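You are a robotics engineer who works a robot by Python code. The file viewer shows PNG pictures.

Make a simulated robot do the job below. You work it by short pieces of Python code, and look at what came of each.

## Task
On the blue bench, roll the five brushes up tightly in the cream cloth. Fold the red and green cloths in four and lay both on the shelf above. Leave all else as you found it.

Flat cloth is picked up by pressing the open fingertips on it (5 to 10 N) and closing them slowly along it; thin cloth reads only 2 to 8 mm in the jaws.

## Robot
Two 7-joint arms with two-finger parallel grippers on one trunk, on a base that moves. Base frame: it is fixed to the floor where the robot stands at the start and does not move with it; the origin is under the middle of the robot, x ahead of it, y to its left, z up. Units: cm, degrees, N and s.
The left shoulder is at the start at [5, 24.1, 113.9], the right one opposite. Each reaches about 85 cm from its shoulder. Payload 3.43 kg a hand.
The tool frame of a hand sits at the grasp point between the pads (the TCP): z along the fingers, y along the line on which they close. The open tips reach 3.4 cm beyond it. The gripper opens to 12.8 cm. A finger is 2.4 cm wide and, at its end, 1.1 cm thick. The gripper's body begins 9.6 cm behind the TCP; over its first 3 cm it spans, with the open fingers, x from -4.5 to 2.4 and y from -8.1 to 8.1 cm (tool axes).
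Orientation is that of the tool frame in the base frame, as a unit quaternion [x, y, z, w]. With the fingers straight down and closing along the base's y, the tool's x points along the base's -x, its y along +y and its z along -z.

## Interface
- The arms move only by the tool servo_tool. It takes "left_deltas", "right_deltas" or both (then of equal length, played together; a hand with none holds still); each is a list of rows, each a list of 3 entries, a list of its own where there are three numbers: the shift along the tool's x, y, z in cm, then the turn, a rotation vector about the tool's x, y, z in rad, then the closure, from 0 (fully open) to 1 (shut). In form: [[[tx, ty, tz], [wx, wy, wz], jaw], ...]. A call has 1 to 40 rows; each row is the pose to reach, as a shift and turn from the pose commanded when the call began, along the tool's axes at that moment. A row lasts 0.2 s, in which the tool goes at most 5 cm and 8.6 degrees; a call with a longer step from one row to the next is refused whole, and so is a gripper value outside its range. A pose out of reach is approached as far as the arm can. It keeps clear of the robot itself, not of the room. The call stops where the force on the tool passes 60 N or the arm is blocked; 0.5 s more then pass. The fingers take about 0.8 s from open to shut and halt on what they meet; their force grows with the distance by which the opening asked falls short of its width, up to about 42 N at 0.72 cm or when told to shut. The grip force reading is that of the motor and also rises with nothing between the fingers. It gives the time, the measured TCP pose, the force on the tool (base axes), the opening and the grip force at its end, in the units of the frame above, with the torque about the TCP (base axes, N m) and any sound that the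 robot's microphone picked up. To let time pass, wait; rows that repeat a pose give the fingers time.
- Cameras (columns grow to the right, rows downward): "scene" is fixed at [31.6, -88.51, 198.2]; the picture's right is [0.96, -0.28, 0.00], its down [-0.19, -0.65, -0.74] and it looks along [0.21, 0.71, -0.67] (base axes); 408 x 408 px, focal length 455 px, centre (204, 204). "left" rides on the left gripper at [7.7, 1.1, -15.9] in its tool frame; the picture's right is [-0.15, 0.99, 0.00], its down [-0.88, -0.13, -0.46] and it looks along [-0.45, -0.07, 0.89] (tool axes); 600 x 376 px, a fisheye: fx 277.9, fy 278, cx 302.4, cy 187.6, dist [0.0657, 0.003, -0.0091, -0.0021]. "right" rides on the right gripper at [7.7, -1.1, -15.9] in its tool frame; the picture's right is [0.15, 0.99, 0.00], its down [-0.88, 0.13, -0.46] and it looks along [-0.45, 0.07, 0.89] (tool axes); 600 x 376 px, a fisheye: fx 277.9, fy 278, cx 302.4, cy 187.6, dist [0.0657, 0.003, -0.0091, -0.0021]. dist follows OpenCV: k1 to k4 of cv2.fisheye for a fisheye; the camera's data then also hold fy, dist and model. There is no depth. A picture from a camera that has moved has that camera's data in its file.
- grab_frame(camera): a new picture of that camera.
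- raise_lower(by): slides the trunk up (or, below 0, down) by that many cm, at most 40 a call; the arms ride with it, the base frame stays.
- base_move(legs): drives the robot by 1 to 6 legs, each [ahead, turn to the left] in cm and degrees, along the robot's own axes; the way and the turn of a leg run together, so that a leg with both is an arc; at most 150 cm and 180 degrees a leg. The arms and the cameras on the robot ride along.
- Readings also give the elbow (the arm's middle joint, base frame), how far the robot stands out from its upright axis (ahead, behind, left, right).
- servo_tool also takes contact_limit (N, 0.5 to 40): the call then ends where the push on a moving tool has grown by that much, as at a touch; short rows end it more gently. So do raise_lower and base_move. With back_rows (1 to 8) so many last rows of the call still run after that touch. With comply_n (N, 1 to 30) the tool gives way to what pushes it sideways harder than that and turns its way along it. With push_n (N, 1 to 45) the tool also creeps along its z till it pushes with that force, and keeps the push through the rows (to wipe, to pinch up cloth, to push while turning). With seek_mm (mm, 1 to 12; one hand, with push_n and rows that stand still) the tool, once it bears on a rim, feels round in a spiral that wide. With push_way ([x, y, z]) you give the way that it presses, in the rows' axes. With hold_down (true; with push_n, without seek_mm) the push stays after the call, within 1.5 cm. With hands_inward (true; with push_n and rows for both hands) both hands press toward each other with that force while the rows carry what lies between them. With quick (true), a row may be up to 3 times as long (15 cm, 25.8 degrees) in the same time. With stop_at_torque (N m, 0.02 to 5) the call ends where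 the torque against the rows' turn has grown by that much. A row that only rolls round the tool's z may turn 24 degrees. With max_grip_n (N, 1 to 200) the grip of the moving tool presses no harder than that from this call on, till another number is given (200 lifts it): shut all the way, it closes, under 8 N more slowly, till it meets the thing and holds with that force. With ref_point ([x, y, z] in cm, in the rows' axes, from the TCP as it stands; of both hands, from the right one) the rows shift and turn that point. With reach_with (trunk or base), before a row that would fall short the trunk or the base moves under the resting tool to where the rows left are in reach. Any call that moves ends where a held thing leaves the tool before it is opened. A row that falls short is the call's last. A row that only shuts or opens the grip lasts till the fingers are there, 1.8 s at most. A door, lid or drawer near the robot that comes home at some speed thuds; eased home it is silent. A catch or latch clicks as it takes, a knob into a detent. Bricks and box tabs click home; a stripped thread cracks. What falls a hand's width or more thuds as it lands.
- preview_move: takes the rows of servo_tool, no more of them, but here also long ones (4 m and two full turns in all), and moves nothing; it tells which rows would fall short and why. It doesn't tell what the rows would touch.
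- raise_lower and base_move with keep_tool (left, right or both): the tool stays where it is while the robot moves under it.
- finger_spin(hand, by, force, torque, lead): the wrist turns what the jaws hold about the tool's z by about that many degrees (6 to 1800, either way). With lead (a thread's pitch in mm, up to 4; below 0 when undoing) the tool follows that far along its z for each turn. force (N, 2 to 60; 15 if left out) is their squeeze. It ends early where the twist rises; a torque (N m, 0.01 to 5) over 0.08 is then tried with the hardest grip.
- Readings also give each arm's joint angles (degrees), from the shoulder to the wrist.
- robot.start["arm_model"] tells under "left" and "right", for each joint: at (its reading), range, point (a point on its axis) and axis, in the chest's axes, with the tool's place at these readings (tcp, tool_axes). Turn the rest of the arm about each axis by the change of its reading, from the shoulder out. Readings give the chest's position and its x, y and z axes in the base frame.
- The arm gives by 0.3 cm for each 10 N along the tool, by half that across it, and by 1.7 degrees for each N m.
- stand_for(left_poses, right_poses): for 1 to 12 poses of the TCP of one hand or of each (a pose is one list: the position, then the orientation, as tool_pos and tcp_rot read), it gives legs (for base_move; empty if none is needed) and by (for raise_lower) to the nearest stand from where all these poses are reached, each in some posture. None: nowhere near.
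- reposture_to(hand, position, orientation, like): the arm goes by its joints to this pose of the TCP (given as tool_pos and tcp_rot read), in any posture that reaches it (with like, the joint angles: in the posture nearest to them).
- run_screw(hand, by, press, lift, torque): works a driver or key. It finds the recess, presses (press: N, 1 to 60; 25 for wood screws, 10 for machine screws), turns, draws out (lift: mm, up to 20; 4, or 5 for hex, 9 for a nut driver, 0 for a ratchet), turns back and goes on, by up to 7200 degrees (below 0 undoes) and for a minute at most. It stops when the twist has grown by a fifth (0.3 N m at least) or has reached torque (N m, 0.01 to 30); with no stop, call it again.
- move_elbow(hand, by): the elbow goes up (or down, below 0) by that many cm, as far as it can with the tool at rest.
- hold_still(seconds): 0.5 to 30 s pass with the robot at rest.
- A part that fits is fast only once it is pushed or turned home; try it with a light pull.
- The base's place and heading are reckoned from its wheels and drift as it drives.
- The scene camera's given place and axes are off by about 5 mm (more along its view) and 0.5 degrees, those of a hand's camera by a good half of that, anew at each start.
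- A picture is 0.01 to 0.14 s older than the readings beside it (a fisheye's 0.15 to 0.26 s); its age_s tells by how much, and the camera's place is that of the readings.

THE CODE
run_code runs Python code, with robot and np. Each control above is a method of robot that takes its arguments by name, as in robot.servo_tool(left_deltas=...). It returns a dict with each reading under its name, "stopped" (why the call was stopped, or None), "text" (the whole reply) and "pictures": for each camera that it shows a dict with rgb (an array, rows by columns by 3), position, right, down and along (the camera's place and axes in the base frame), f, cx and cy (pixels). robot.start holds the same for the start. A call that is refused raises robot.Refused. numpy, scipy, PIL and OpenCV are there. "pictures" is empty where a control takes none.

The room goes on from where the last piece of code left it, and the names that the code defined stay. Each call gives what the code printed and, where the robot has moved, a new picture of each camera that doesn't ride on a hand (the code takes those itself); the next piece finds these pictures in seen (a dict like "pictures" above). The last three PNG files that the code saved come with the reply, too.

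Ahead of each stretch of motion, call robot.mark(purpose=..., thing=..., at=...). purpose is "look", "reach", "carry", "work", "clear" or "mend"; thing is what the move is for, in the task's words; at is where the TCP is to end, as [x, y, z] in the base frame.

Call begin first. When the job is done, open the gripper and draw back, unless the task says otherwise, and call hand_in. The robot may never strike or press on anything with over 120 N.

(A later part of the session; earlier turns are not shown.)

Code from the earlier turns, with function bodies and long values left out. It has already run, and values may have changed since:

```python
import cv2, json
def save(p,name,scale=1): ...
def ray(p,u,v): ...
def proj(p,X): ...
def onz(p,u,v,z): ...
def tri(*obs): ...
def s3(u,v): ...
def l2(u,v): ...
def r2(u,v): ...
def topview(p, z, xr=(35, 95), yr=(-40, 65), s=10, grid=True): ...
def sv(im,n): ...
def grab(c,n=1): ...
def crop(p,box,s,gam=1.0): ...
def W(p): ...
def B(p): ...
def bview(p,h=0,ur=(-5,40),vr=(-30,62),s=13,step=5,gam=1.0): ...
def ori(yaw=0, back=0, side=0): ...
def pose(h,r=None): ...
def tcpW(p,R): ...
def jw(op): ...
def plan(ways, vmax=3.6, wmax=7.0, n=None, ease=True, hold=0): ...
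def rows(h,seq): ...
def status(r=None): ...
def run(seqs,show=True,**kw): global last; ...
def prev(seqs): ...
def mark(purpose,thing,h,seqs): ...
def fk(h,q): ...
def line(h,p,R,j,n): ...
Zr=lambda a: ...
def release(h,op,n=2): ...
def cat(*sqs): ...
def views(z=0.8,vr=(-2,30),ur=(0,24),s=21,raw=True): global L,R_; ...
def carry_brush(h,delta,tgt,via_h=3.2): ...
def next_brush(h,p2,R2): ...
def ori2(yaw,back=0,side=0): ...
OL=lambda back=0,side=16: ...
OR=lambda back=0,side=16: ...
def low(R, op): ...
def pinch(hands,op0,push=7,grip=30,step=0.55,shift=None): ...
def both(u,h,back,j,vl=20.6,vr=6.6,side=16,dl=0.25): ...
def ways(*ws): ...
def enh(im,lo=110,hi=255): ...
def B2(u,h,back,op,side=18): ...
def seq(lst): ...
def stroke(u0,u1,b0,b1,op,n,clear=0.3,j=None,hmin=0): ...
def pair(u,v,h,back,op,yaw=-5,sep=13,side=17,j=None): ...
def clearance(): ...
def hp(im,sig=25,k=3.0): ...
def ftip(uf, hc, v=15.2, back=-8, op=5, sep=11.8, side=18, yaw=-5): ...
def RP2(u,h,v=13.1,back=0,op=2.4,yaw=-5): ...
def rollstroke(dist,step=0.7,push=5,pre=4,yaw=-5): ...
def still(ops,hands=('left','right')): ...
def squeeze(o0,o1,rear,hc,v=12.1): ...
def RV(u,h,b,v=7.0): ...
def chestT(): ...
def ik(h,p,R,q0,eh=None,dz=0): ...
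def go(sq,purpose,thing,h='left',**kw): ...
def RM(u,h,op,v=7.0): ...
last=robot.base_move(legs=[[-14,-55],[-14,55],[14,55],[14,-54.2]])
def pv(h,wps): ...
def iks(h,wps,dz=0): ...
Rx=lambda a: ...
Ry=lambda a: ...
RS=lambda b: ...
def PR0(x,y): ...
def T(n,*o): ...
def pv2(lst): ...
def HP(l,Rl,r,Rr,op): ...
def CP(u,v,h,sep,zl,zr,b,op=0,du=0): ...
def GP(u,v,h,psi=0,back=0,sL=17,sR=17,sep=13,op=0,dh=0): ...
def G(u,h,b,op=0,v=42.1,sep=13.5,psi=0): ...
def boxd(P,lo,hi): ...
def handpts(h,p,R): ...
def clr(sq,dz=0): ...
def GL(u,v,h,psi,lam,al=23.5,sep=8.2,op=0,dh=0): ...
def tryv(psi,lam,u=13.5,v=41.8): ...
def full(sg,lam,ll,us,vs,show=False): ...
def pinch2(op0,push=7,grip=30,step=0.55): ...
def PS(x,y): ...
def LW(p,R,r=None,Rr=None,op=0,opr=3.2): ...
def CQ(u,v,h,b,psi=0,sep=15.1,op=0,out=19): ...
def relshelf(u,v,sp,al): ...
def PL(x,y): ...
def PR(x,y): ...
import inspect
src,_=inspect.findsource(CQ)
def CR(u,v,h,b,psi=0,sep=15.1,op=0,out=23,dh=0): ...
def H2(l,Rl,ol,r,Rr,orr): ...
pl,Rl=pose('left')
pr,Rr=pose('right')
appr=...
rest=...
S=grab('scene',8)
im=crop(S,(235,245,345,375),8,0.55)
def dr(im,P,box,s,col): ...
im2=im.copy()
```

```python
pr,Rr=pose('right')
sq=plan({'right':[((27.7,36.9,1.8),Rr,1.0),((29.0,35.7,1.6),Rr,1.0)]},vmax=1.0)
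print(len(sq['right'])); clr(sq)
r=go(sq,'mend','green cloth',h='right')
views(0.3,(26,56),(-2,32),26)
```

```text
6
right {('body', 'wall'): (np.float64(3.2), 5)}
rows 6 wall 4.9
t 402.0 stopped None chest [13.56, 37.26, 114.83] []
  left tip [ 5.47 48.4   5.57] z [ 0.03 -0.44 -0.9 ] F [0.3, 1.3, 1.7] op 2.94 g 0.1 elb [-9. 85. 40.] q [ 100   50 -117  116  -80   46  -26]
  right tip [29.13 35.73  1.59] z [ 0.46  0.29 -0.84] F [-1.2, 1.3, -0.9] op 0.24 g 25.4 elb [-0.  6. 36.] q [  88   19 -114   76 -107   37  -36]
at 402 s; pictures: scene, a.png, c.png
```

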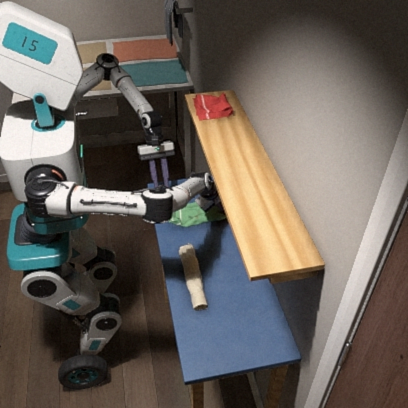

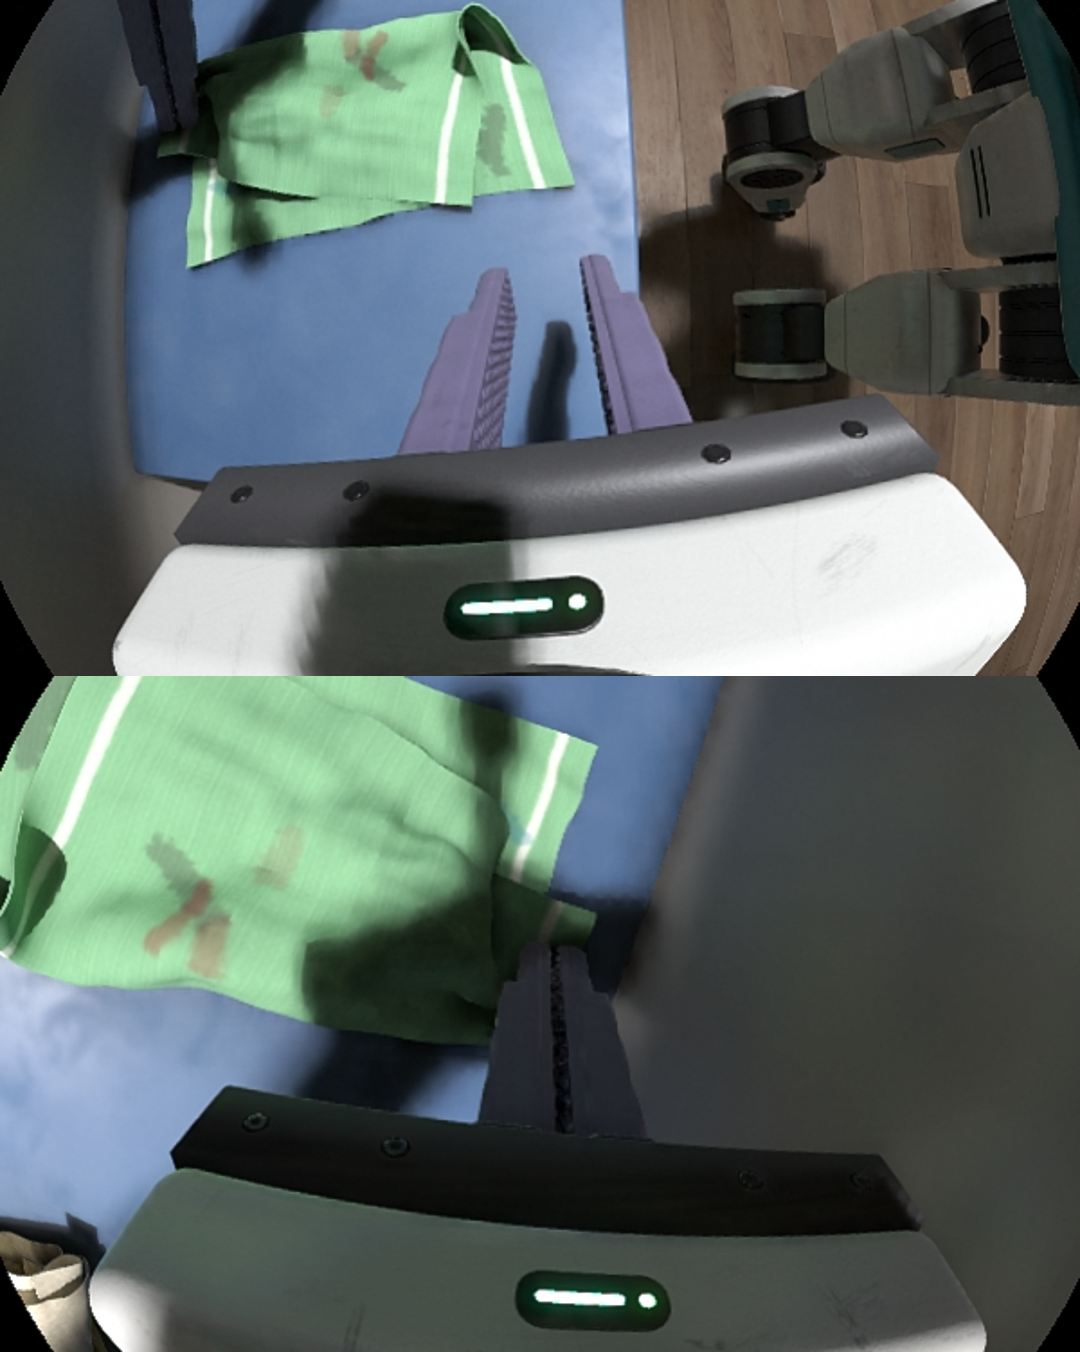

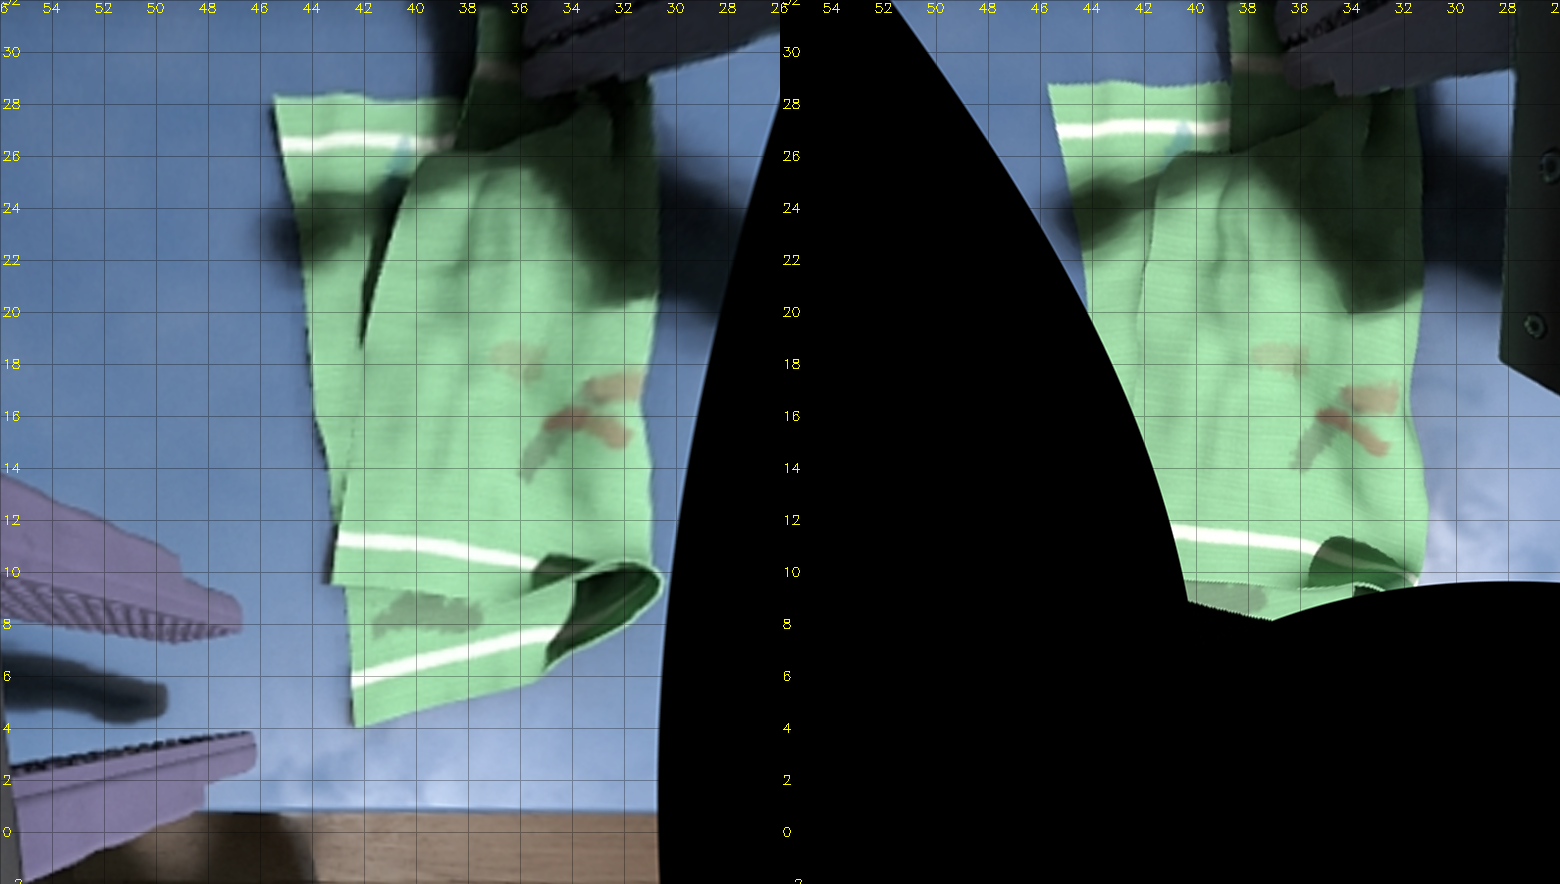

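```python
def CS(u,v,h,psi=0,b=25,s=7,sep=15.6,op=0,bR=None,sR=None,dh=0):
    Z=Zr(psi); c=np.array([u,v,h],float); d=Z.apply([0,sep/2,0])
    return HP(c+d+[0,0,dh],Z*ori(184,b,s),c-d-[0,0,dh],Z*ori(1,b if bR is None else bR,-(s if sR is None else sR)),op)
def clr2(sq):
    clr(sq)
    q=np.array(last['left_joint angles'],float); m=(99,0)
    for i,(p,R,j) in enumerate(sq['left']):
        q,e,el,w=ik('left',p,R,q); b,c,a=handpts('left',p,R); fa=np.array([el+(w-el)*t for t in np.linspace(0,1,12)])
        for P,r in ((b,0),(c,0),(a,5.5),(fa,5.5)):
            d=boxd(P,[20,50,32],[35,58,38]).min()-r
            if d<m[0]: m=(round(d,1),i)
    print('bracket',m)
    # denser hand-hand distance
    def pts(h,p,R):
        sg=1 if h=='left' else -1
        g=[[x,y,z] for x in np.linspace(-4.5,2.4,4) for y in np.linspace(-8.1,8.1,9) for z in (-13,-15,-17.5)]
        g+=[[x,sg*1.1+y,z] for x in (4,7,10.3) for y in (-2.5,0,2.5) for z in (-18.3,-22)]
        g+=[[4*np.cos(a),4*np.sin(a),z] for a in np.arange(8)*np.pi/4 for z in (-20,-24,-28)]
        return p+R.apply(g)
    from scipy.spatial.distance import cdist
    print('hand-hand',np.round([cdist(pts('left',a[0],a[1]),pts('right',b[0],b[1])).min() for a,b in zip(sq['left'],sq['right'])],1))
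pl,Rl=pose('left'); pr,Rr=pose('right')
RLp=Zr(-78)*ori(180,38); RRp=Zr(-82)*ori(0,2)
appr=[H2(pl,Rl,2.94,(29.1,35.6,2.0),Rr,1.8),
      H2(pl,Rl,2.94,(28.3,35,4.6),Rr,2.4),
      H2((8.5,50,5.6),ori(97,2,29),2.9,(23,34.5,7),ori(-78,24,-15),2.6),
      H2((15,49.5,5.3),Zr(-80)*ori(180,34),2.9,(14,35,7.5),ori(-80,12,-10),2.6),
      H2((22.5,46,4.4),RLp,2.9,(8,38.5,6),Zr(-82)*ori(0,-2),2.6),
      H2((25.0,43.2,3.2),RLp,2.9,(6.9,40.4,3.4),RRp,2.6)]
rest=[H2((25.2,42.6,1.05),RLp,2.9,(6.9,40.7,0.4),RRp,2.6),H2((23.8,42.3,1.05),RLp,0,(8.15,40.9,0.4),RRp,0),
      CS(13,43,4,-76,36,0,bR=6,sR=12),CS(8,45,8.5,-54,30,4,bR=15,sR=14),CS(4,44,17,-28,25,7,bR=22,sR=10),CS(1.5,42.5,26.5,-8,21),CS(-0.8,42,24,0,19),CS(-1.6,42,18,0,19),CS(-0.6,42,11.5,0,19),CS(4.5,42,6.2,0,23),CS(12,42,4.5,0,28),CS(18,42,5,0,32),CS(23,42,7,0,35),CS(19.5,42,7.8,0,33),CS(15,42,6.2,0,31),CS(10.6,42,1.8,0,30)]
print(pv2(appr+rest))
clr2(seq(appr+rest))
```

```text
every row is in reach
left {('body', 'wall'): (np.float64(2.4), 6)}
right {('body', 'wall'): (np.float64(3.1), 0), ('wrist', 'shelf'): (np.float64(2.9), 2), ('fore', 'shelf'): (np.float64(2.9), 2)}
hand-hand points 2.2 7
bracket (np.float64(1.4), 18)
hand-hand [12.5 11.5 11.   8.7  7.6  3.7  2.7  2.2  3.3  4.   3.4  2.8  2.8  2.8  2.8  2.8  2.8  2.8  2.8  2.8  2.8  2.8]
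at 402 s; pictures: scene
```

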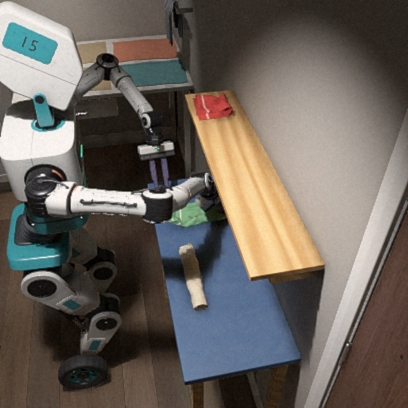

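```python
appr[2]=H2((8.5,50,5.6),ori(97,2,29),2.9,(22.5,34.8,6.0),ori(-78,27,-15),2.6)
appr[3]=H2((15,49.5,5.3),Zr(-80)*ori(180,34),2.9,(14,35.3,6.8),ori(-80,15,-10),2.6)
sq=plan(ways(*appr),vmax=2.8); print(len(sq['left'])); clr2(sq)
r=go(sq,'mend','green cloth')
if r: views(0.2,(26,56),(-2,33),25)
```

```text
13
left {('body', 'wall'): (np.float64(2.6), 12)}
right {('body', 'wall'): (np.float64(3.1), 0), ('fore', 'shelf'): (np.float64(3.9), 2)}
hand-hand points 3.7 12
bracket (np.float64(1.8), 12)
hand-hand [12.5 11.8 11.3 11.  10.2  9.3  8.6  8.5  8.7  8.4  6.6  4.3  3.7]
rows 13 wall 4.4
t 405.2 stopped None chest [13.56, 37.26, 114.69] []
  left tip [24.98 43.22  3.27] z [ 0.13 -0.6  -0.79] F [0.7, 2.7, -0.7] op 2.94 g 0.1 elb [-2. 76. 34.] q [  83   29 -103   66  -57   47  -57]
  right tip [ 6.86 40.32  3.41] z [ 0.   -0.04 -1.  ] F [0.4, 0.3, 0.3] op 2.62 g 0.2 elb [ 1. 14. 40.] q [  97    4 -111   89  -83   72  -16]
at 405 s; pictures: scene, a.png, c.png
```

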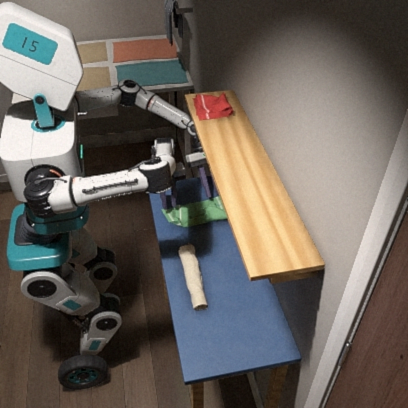

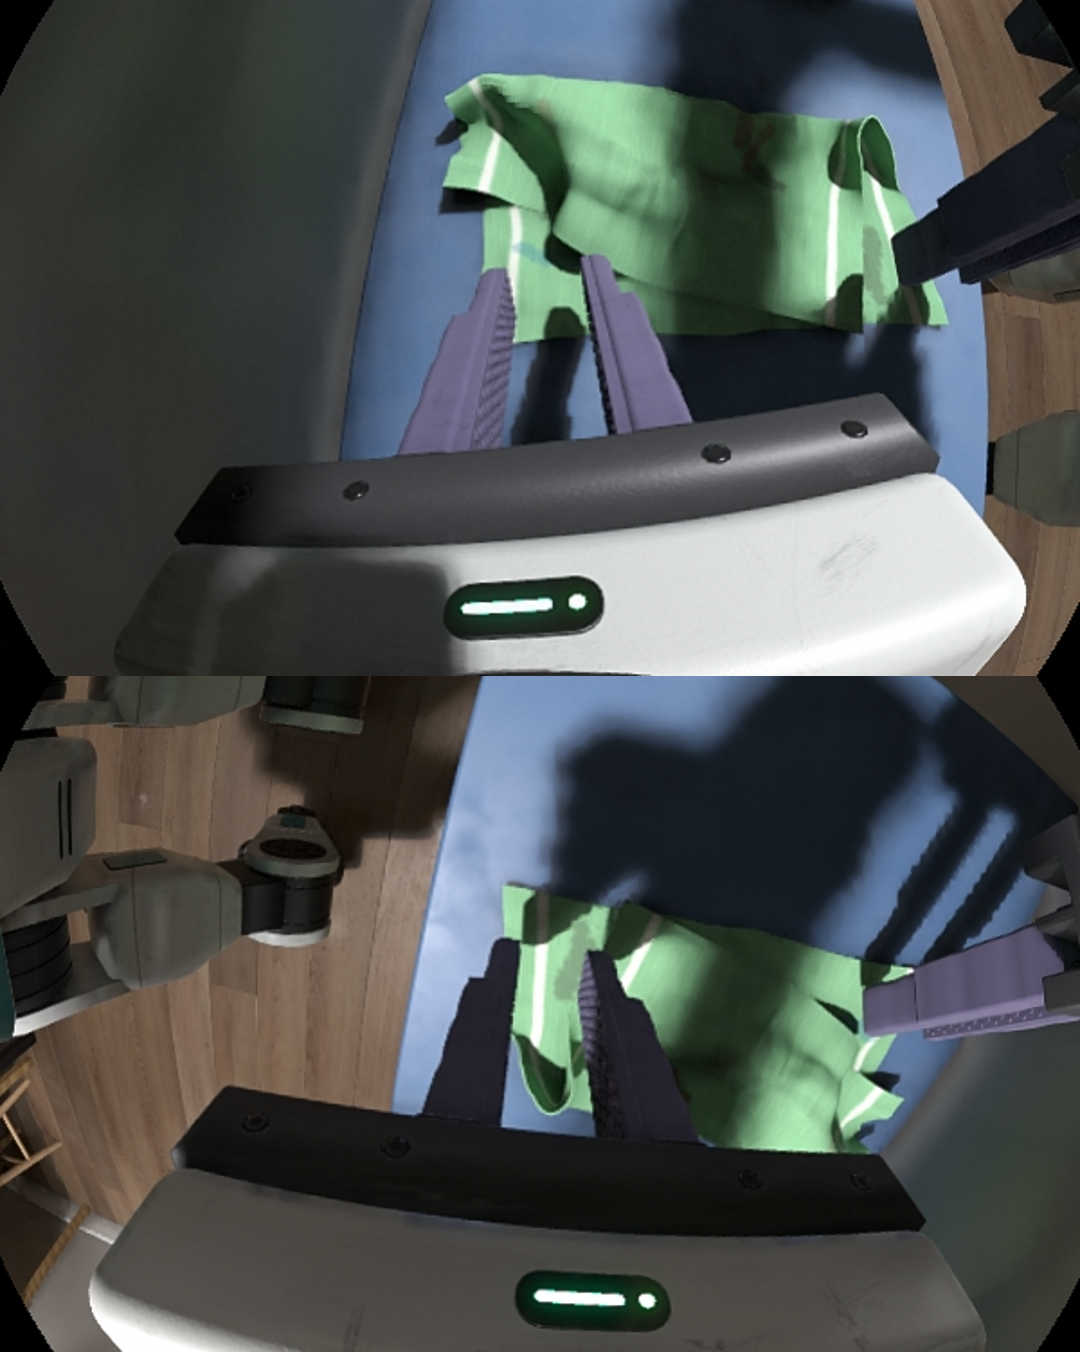

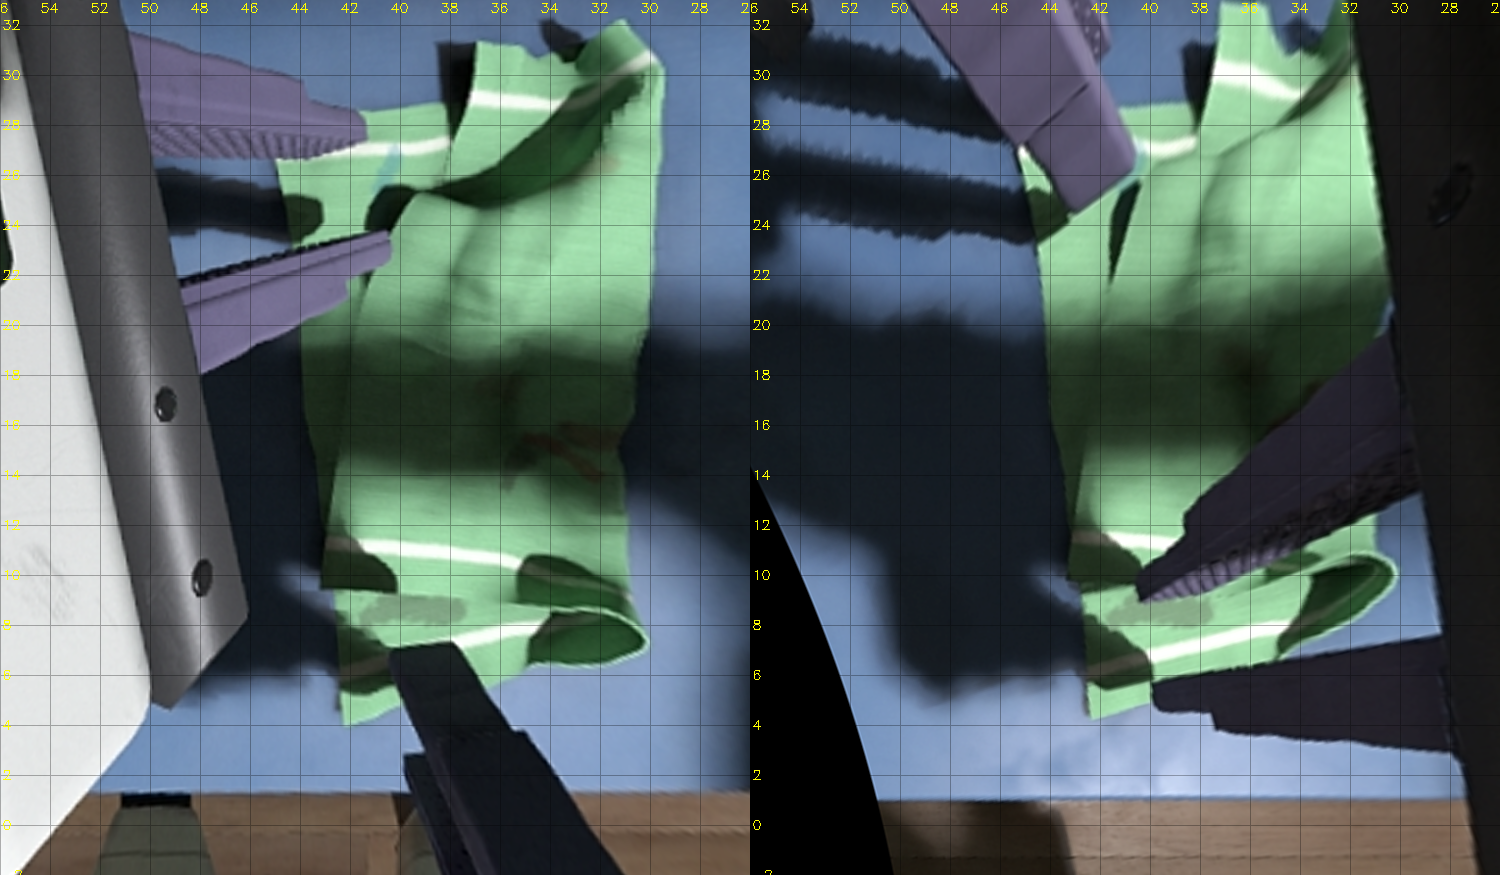

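```python
def pinch3(op0,shift,push=7,grip=30,n=4):
    sq={}; ws=[]
    for h in ('left','right'):
        p,R=pose(h); o0=op0[h]; ops=list(np.linspace(o0,0.65,n+1)[1:-1])+[0,0]; d=np.array(shift[h],float)
        sq[h]=[(p,R,jw(o0))]*3+[(p+d*(1-max(o,0.3)/o0),R,jw(o)) for o in ops]; ws.append(R.inv().apply([0,0,-1]))
    w=np.sum(ws,0); w/=np.linalg.norm(w); print('way',w)
    return run(sq,push_n=push,push_way=[round(float(x),3) for x in w],max_grip_n=grip)
sq=plan(ways(H2((25.35,42.7,1.9),RLp,2.9,(7.0,40.6,1.4),RRp,2.6),H2((25.45,42.5,1.0),RLp,2.9,(7.0,40.7,0.3),RRp,2.6)),vmax=1.2)
r=go(sq,'mend','green cloth')
if r and not r['stopped']:
    pinch3({'left':2.9,'right':2.6},{'left':(-1.42,-0.3,0),'right':(1.29,0.18,0)})
    views(0.3,(26,56),(-2,33),25)
```

```text
rows 5 wall 2.9
t 407.1 stopped None chest [13.56, 37.26, 114.69] []
  left tip [25.56 42.53  1.01] z [ 0.13 -0.61 -0.78] F [0.0, 0.9, 0.4] op 2.94 g 0.0 elb [-2. 74. 32.] q [  79   26 -101   61  -56   46  -60]
  right tip [ 6.96 40.68  0.33] z [ 0.01 -0.03 -1.  ] F [1.3, -0.1, 0.9] op 2.62 g 0.2 elb [ 1. 14. 39.] q [  93    3 -113   87  -86   69  -16]
way [-0.31 -0.    0.95]
rows 8 wall 9.3
t 409.9 stopped None chest [13.45, 37.28, 114.69] []
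  left tip [24.42 41.97  0.95] z [ 0.13 -0.61 -0.78] F [0.4, 1.2, 6.4] op 0.21 g 40.6 elb [-2. 75. 32.] q [  79   27 -102   65  -57   44  -58]
  right tip [ 8.17 40.78  0.23] z [ 0.01 -0.03 -1.  ] F [0.8, -1.1, 8.4] op 0.21 g 9.7 elb [ 1. 15. 38.] q [  92    3 -113   84  -86   69  -18]
at 410 s; pictures: scene, a.png, c.png
```

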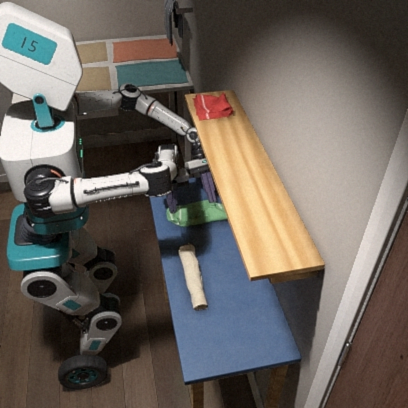

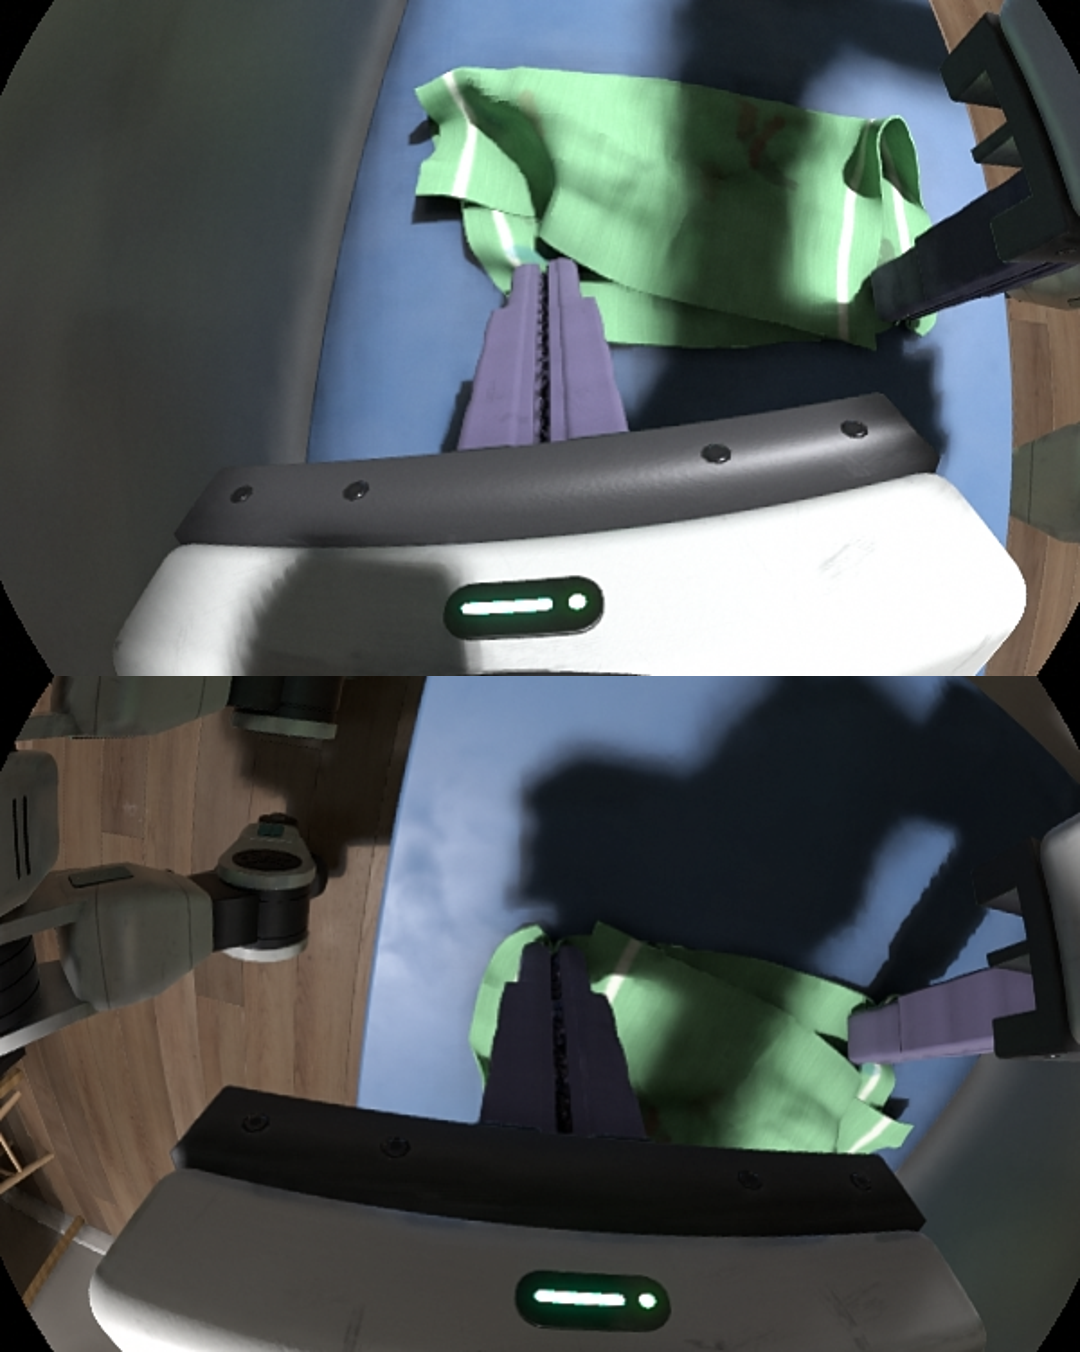

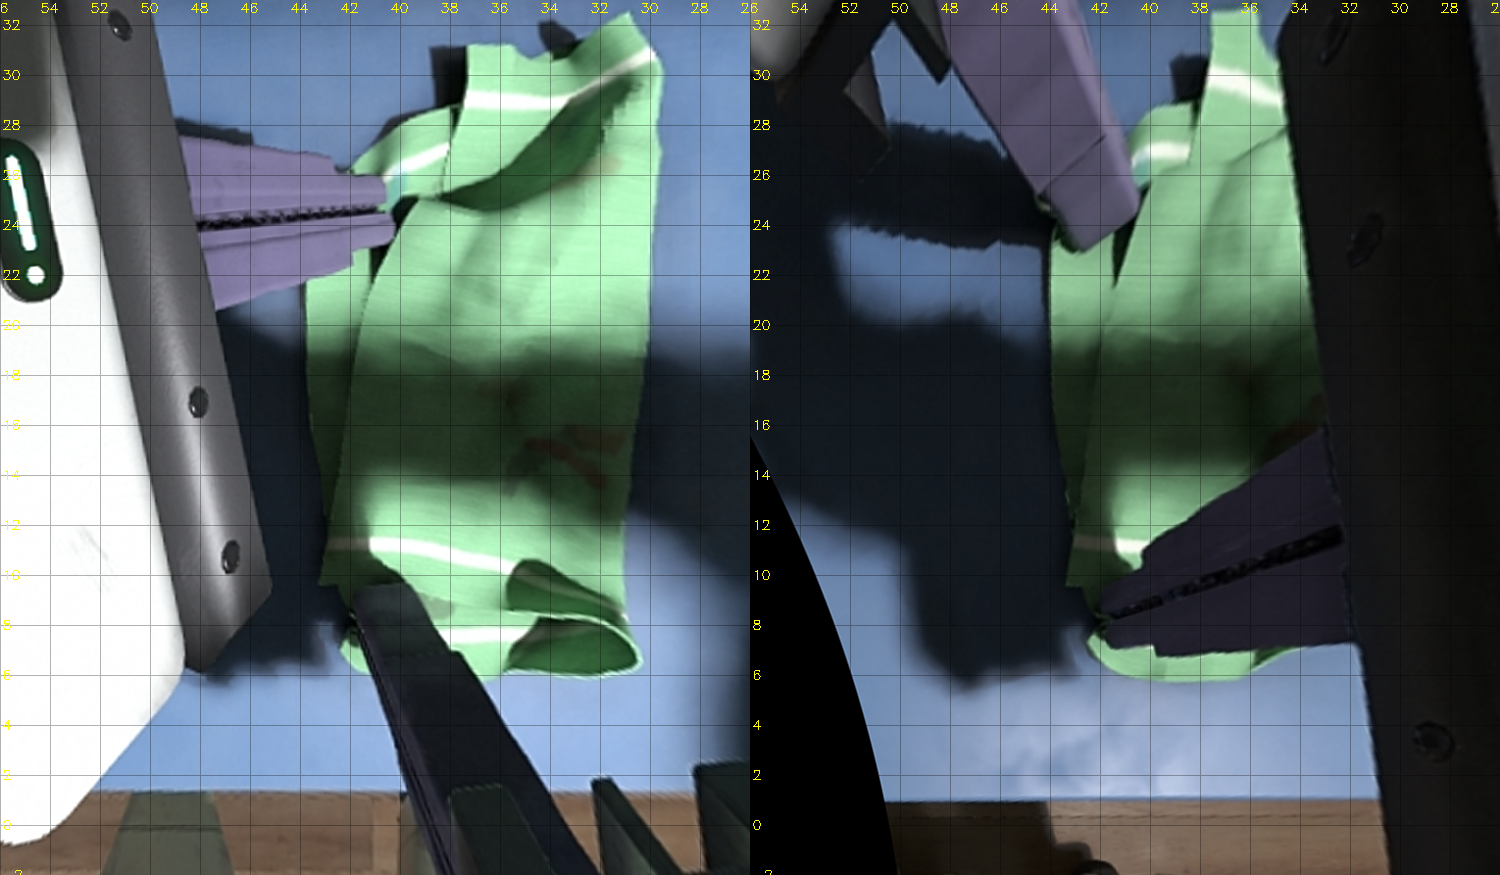

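```python
sp=16.1
n=[CS(14.5,42.3,3.2,-81,37,-2,sp,bR=4,sR=8,dh=0.3),CS(9.0,44.5,8.5,-58,33,3,sp,bR=10,sR=14),CS(4.5,44,17,-30,30,7,sp,bR=15,sR=10),CS(1.5,42,25,-8,27,7,sp,bR=15),CS(0.0,41,27,0,26,7,sp,bR=14)]
sq=plan(ways(*n),vmax=2.8,wmax=6); print(len(sq['left'])); clr2(sq)
r=go(sq,'mend','green cloth')
if r:
    views(0.3,(26,56),(-2,33),25)
    S=grab('scene',4); sv(crop(S,(110,110,250,270),6,0.65),'b.png')
```

```text
18
left {('body', 'wall'): (np.float64(3.6), 0)}
right {}
hand-hand points 1.9 0
bracket (np.float64(1.3), 2)
hand-hand [1.9 2.3 2.7 3.1 3.6 4.1 4.3 4.2 4.3 4.3 4.2 3.9 3.7 3.5 3.3 3.3 3.3 3.3]
rows 18 wall 16.1
t 413.8 stopped None chest [13.54, 37.27, 114.72] []
  left tip [ 0.02 48.94 26.7 ] z [ 0.43 -0.11 -0.9 ] F [0.8, -0.6, -0.4] op 0.24 g 25.6 elb [-15.  81.  57.] q [ 142   41 -107  139  -76   70   97]
  right tip [-0.02 32.98 26.63] z [ 0.24  0.12 -0.96] F [0.4, 0.5, -0.5] op 0.17 g 24.9 elb [-7. -0. 53.] q [123  31 -91 124 -72  82 -89]
at 415 s; pictures: scene, a.png, c.png, b.png
```

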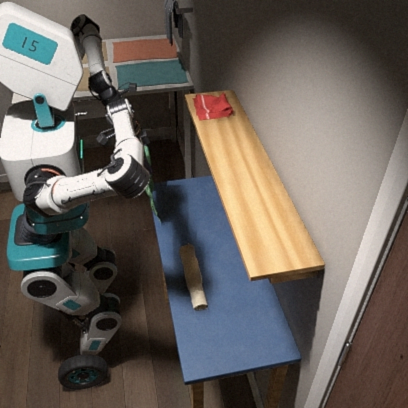

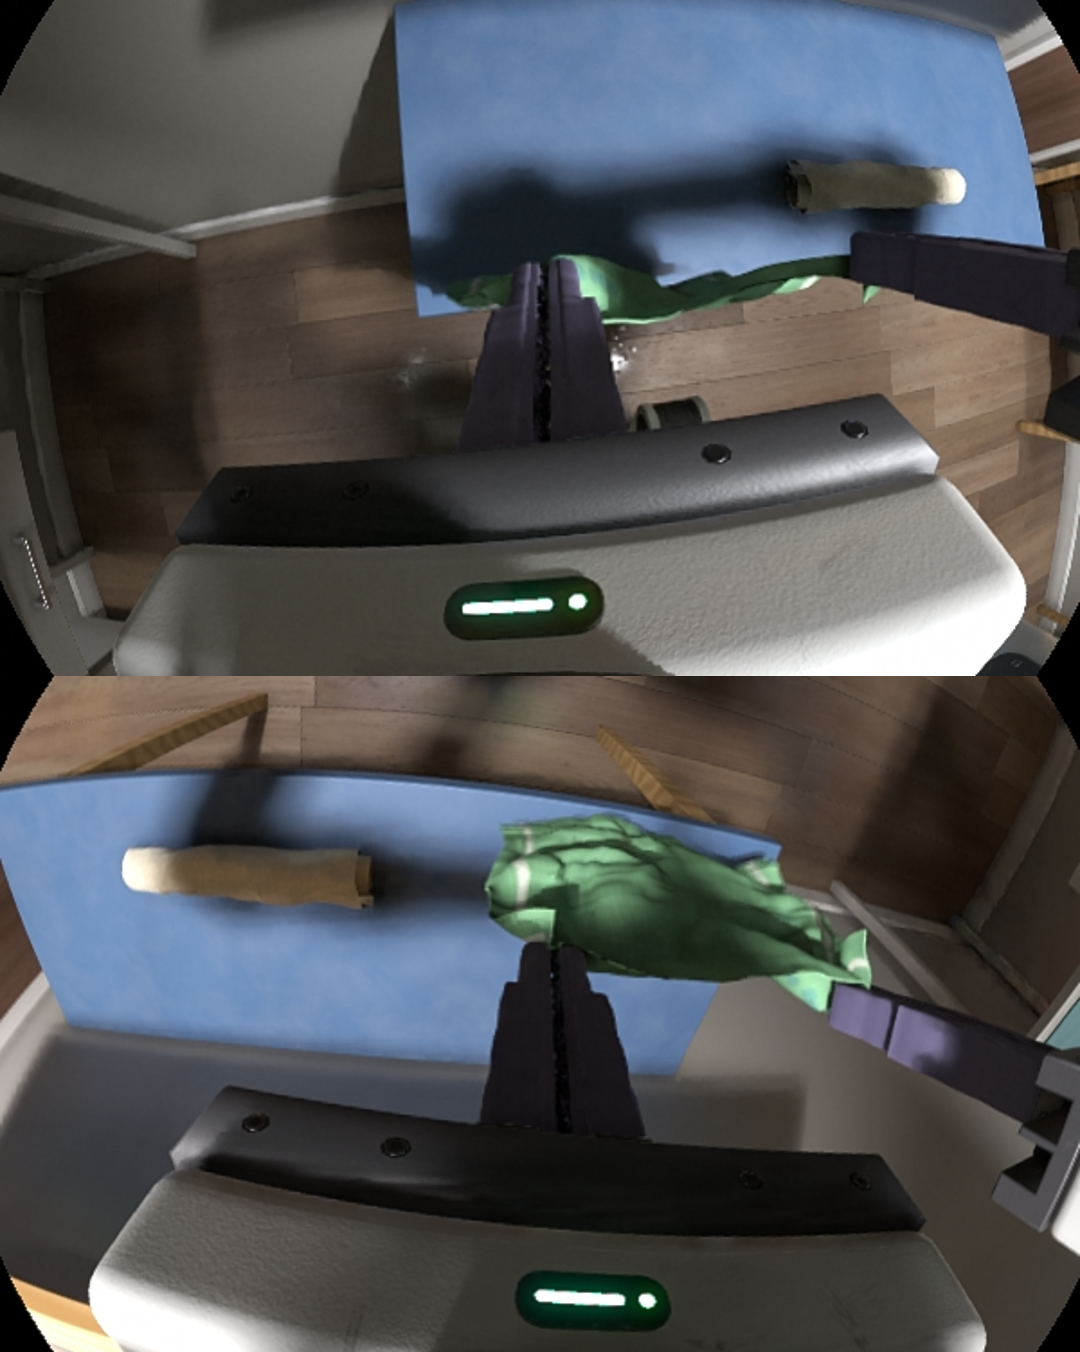

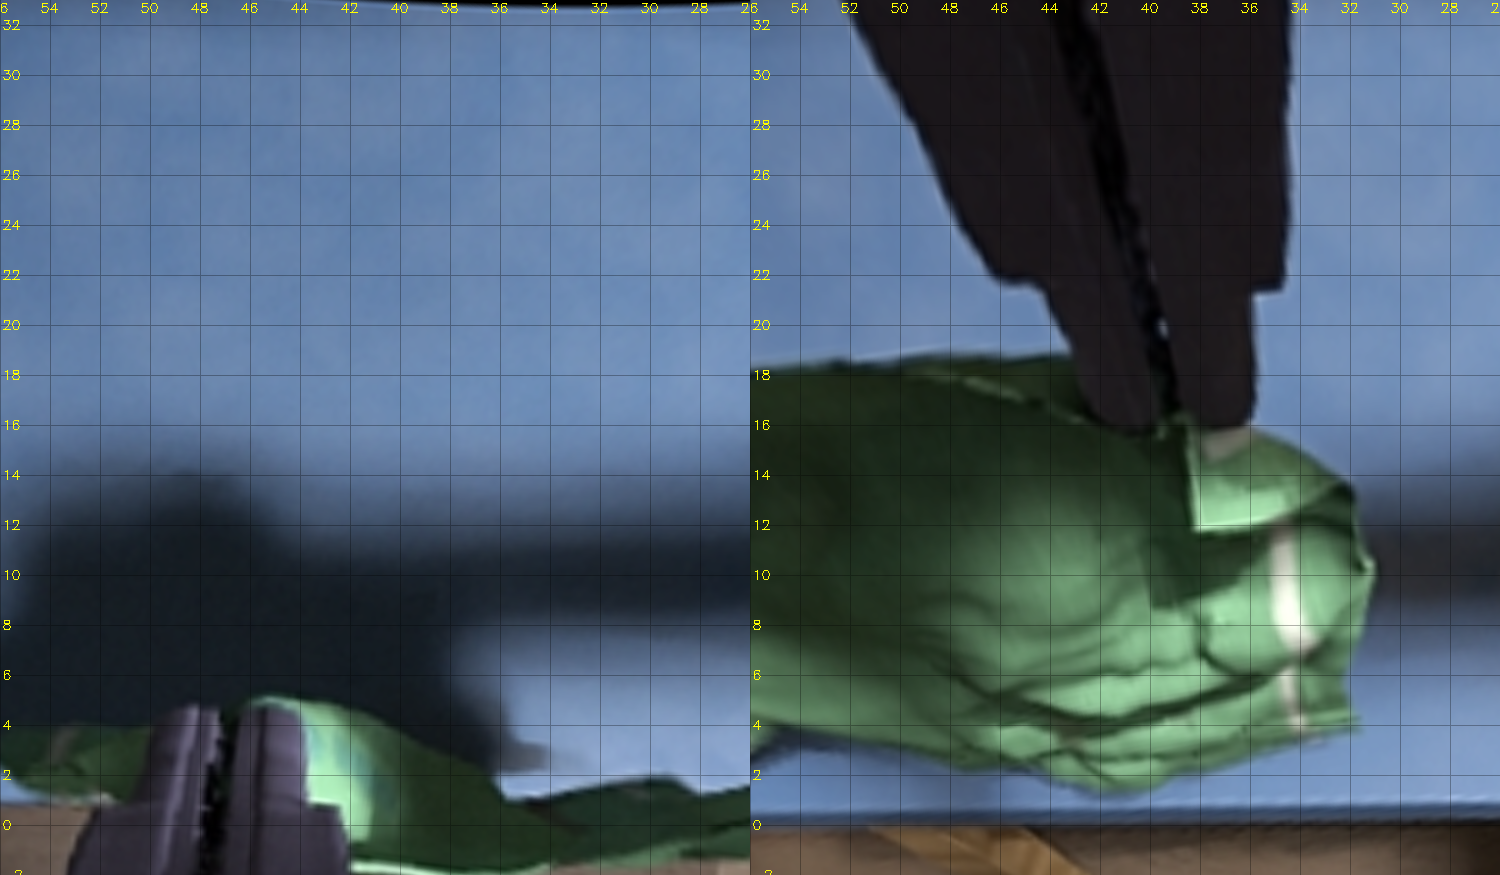

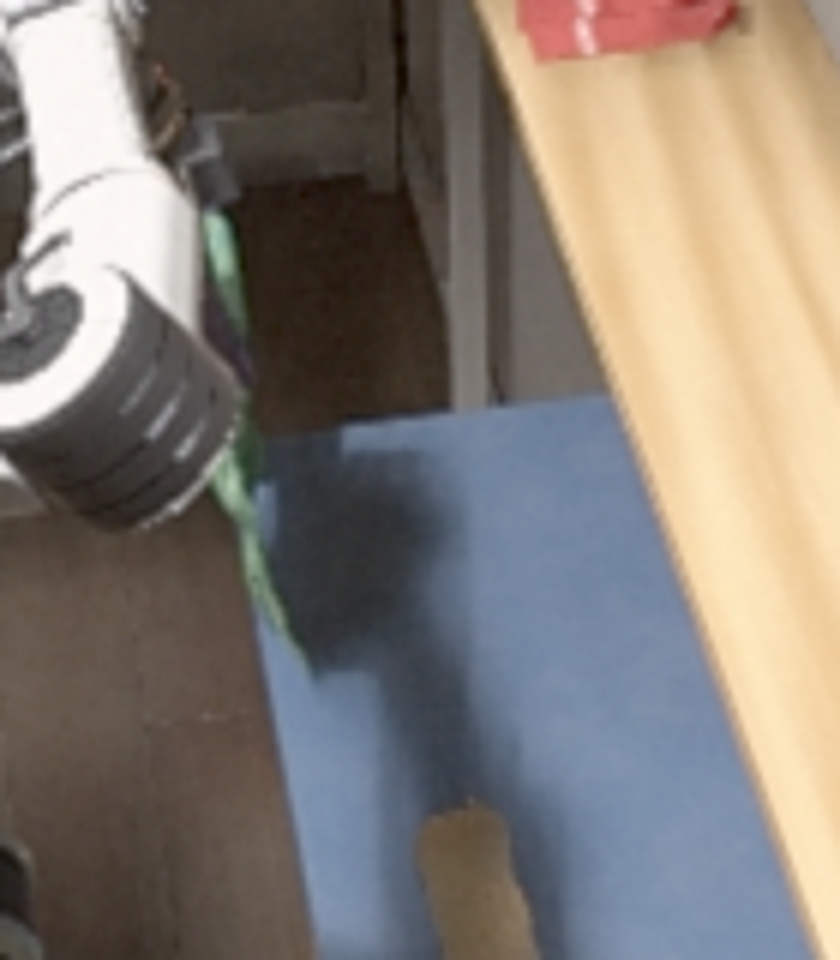

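```python
sp=16.1; V=40.5
n=[CS(-2.0,40.8,25.5,0,20,7,sp,bR=12),CS(-2.6,V,19,0,18,7,sp,bR=11),CS(-1.0,V,11.8,0,20,7,sp,bR=12),CS(4.5,V,6.2,0,26,7,sp,bR=15),CS(12,V,4.5,0,32,7,sp,bR=22),CS(18,V,5,0,35,7,sp,bR=29),CS(23,V,7,0,38,7,sp,bR=34)]
sq=plan(ways(*n),vmax=3.0,wmax=6); print(len(sq['left'])); clr2(sq)
r=go(sq,'work','green cloth')
if r:
    views(0.3,(24,56),(-2,28),23)
    S=grab('scene',4); sv(crop(S,(130,150,250,250),7,0.65),'b.png')
```

```text
17
left {}
right {}
hand-hand points 3.8 16
bracket (np.float64(2.8), 16)
hand-hand [3.1 3.3 3.3 3.2 3.2 3.3 3.3 3.4 3.3 3.3 3.3 3.4 3.3 3.2 3.1 3.1 3.1]
NOT RUN: left hand would fall short: row 5, 6 (row 5: joint 4 at its end (1 is at the shoulder); short by 1.0 cm and 0.0 degrees; another posture of the arm reaches the last pose; with reach_with the robot looks for a place from which the rows are in reach)
at 415 s; pictures: scene
```

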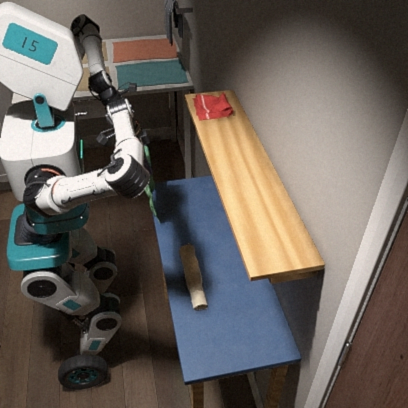

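```python
n=[CS(-2.0,40.8,25.5,0,18,7,sp,bR=12),CS(-2.4,V,19,0,13,7,sp,bR=10),CS(-0.9,V,11.8,0,14,7,sp,bR=11),CS(4.5,V,6.2,0,23,7,sp,bR=15),CS(12,V,4.5,0,32,7,sp,bR=22),CS(18,V,5,0,35,7,sp,bR=29),CS(23,V,7,0,38,7,sp,bR=34)]
sq=plan(ways(*n),vmax=3.0,wmax=6); print(len(sq['left'])); clr2(sq)
r=go(sq,'work','green cloth')
if r:
    views(0.3,(24,56),(-2,28),23)
    S=grab('scene',4); sv(crop(S,(130,150,250,250),7,0.65),'b.png')
```

```text
17
left {}
right {}
hand-hand points 3.6 4
bracket (np.float64(2.8), 16)
hand-hand [3.1 3.2 3.1 3.1 3.1 3.1 3.1 3.1 3.2 3.3 3.4 3.4 3.3 3.2 3.1 3.1 3.1]
rows 17 wall 15.4
t 419.3 stopped None chest [13.55, 37.26, 114.68] []
  left tip [23.09 48.48  7.1 ] z [ 0.61 -0.13 -0.78] F [-0.3, -1.7, -0.6] op 0.24 g 26.0 elb [-3. 76. 43.] q [ 103   30 -124  108 -133   50  102]
  right tip [23.03 32.46  7.  ] z [ 0.56  0.13 -0.82] F [-1.9, 1.0, -0.9] op 0.17 g 25.2 elb [-1.  3. 41.] q [  98   24 -116  101 -124   55  -90]
at 419 s; pictures: scene, a.png, c.png, b.png
```

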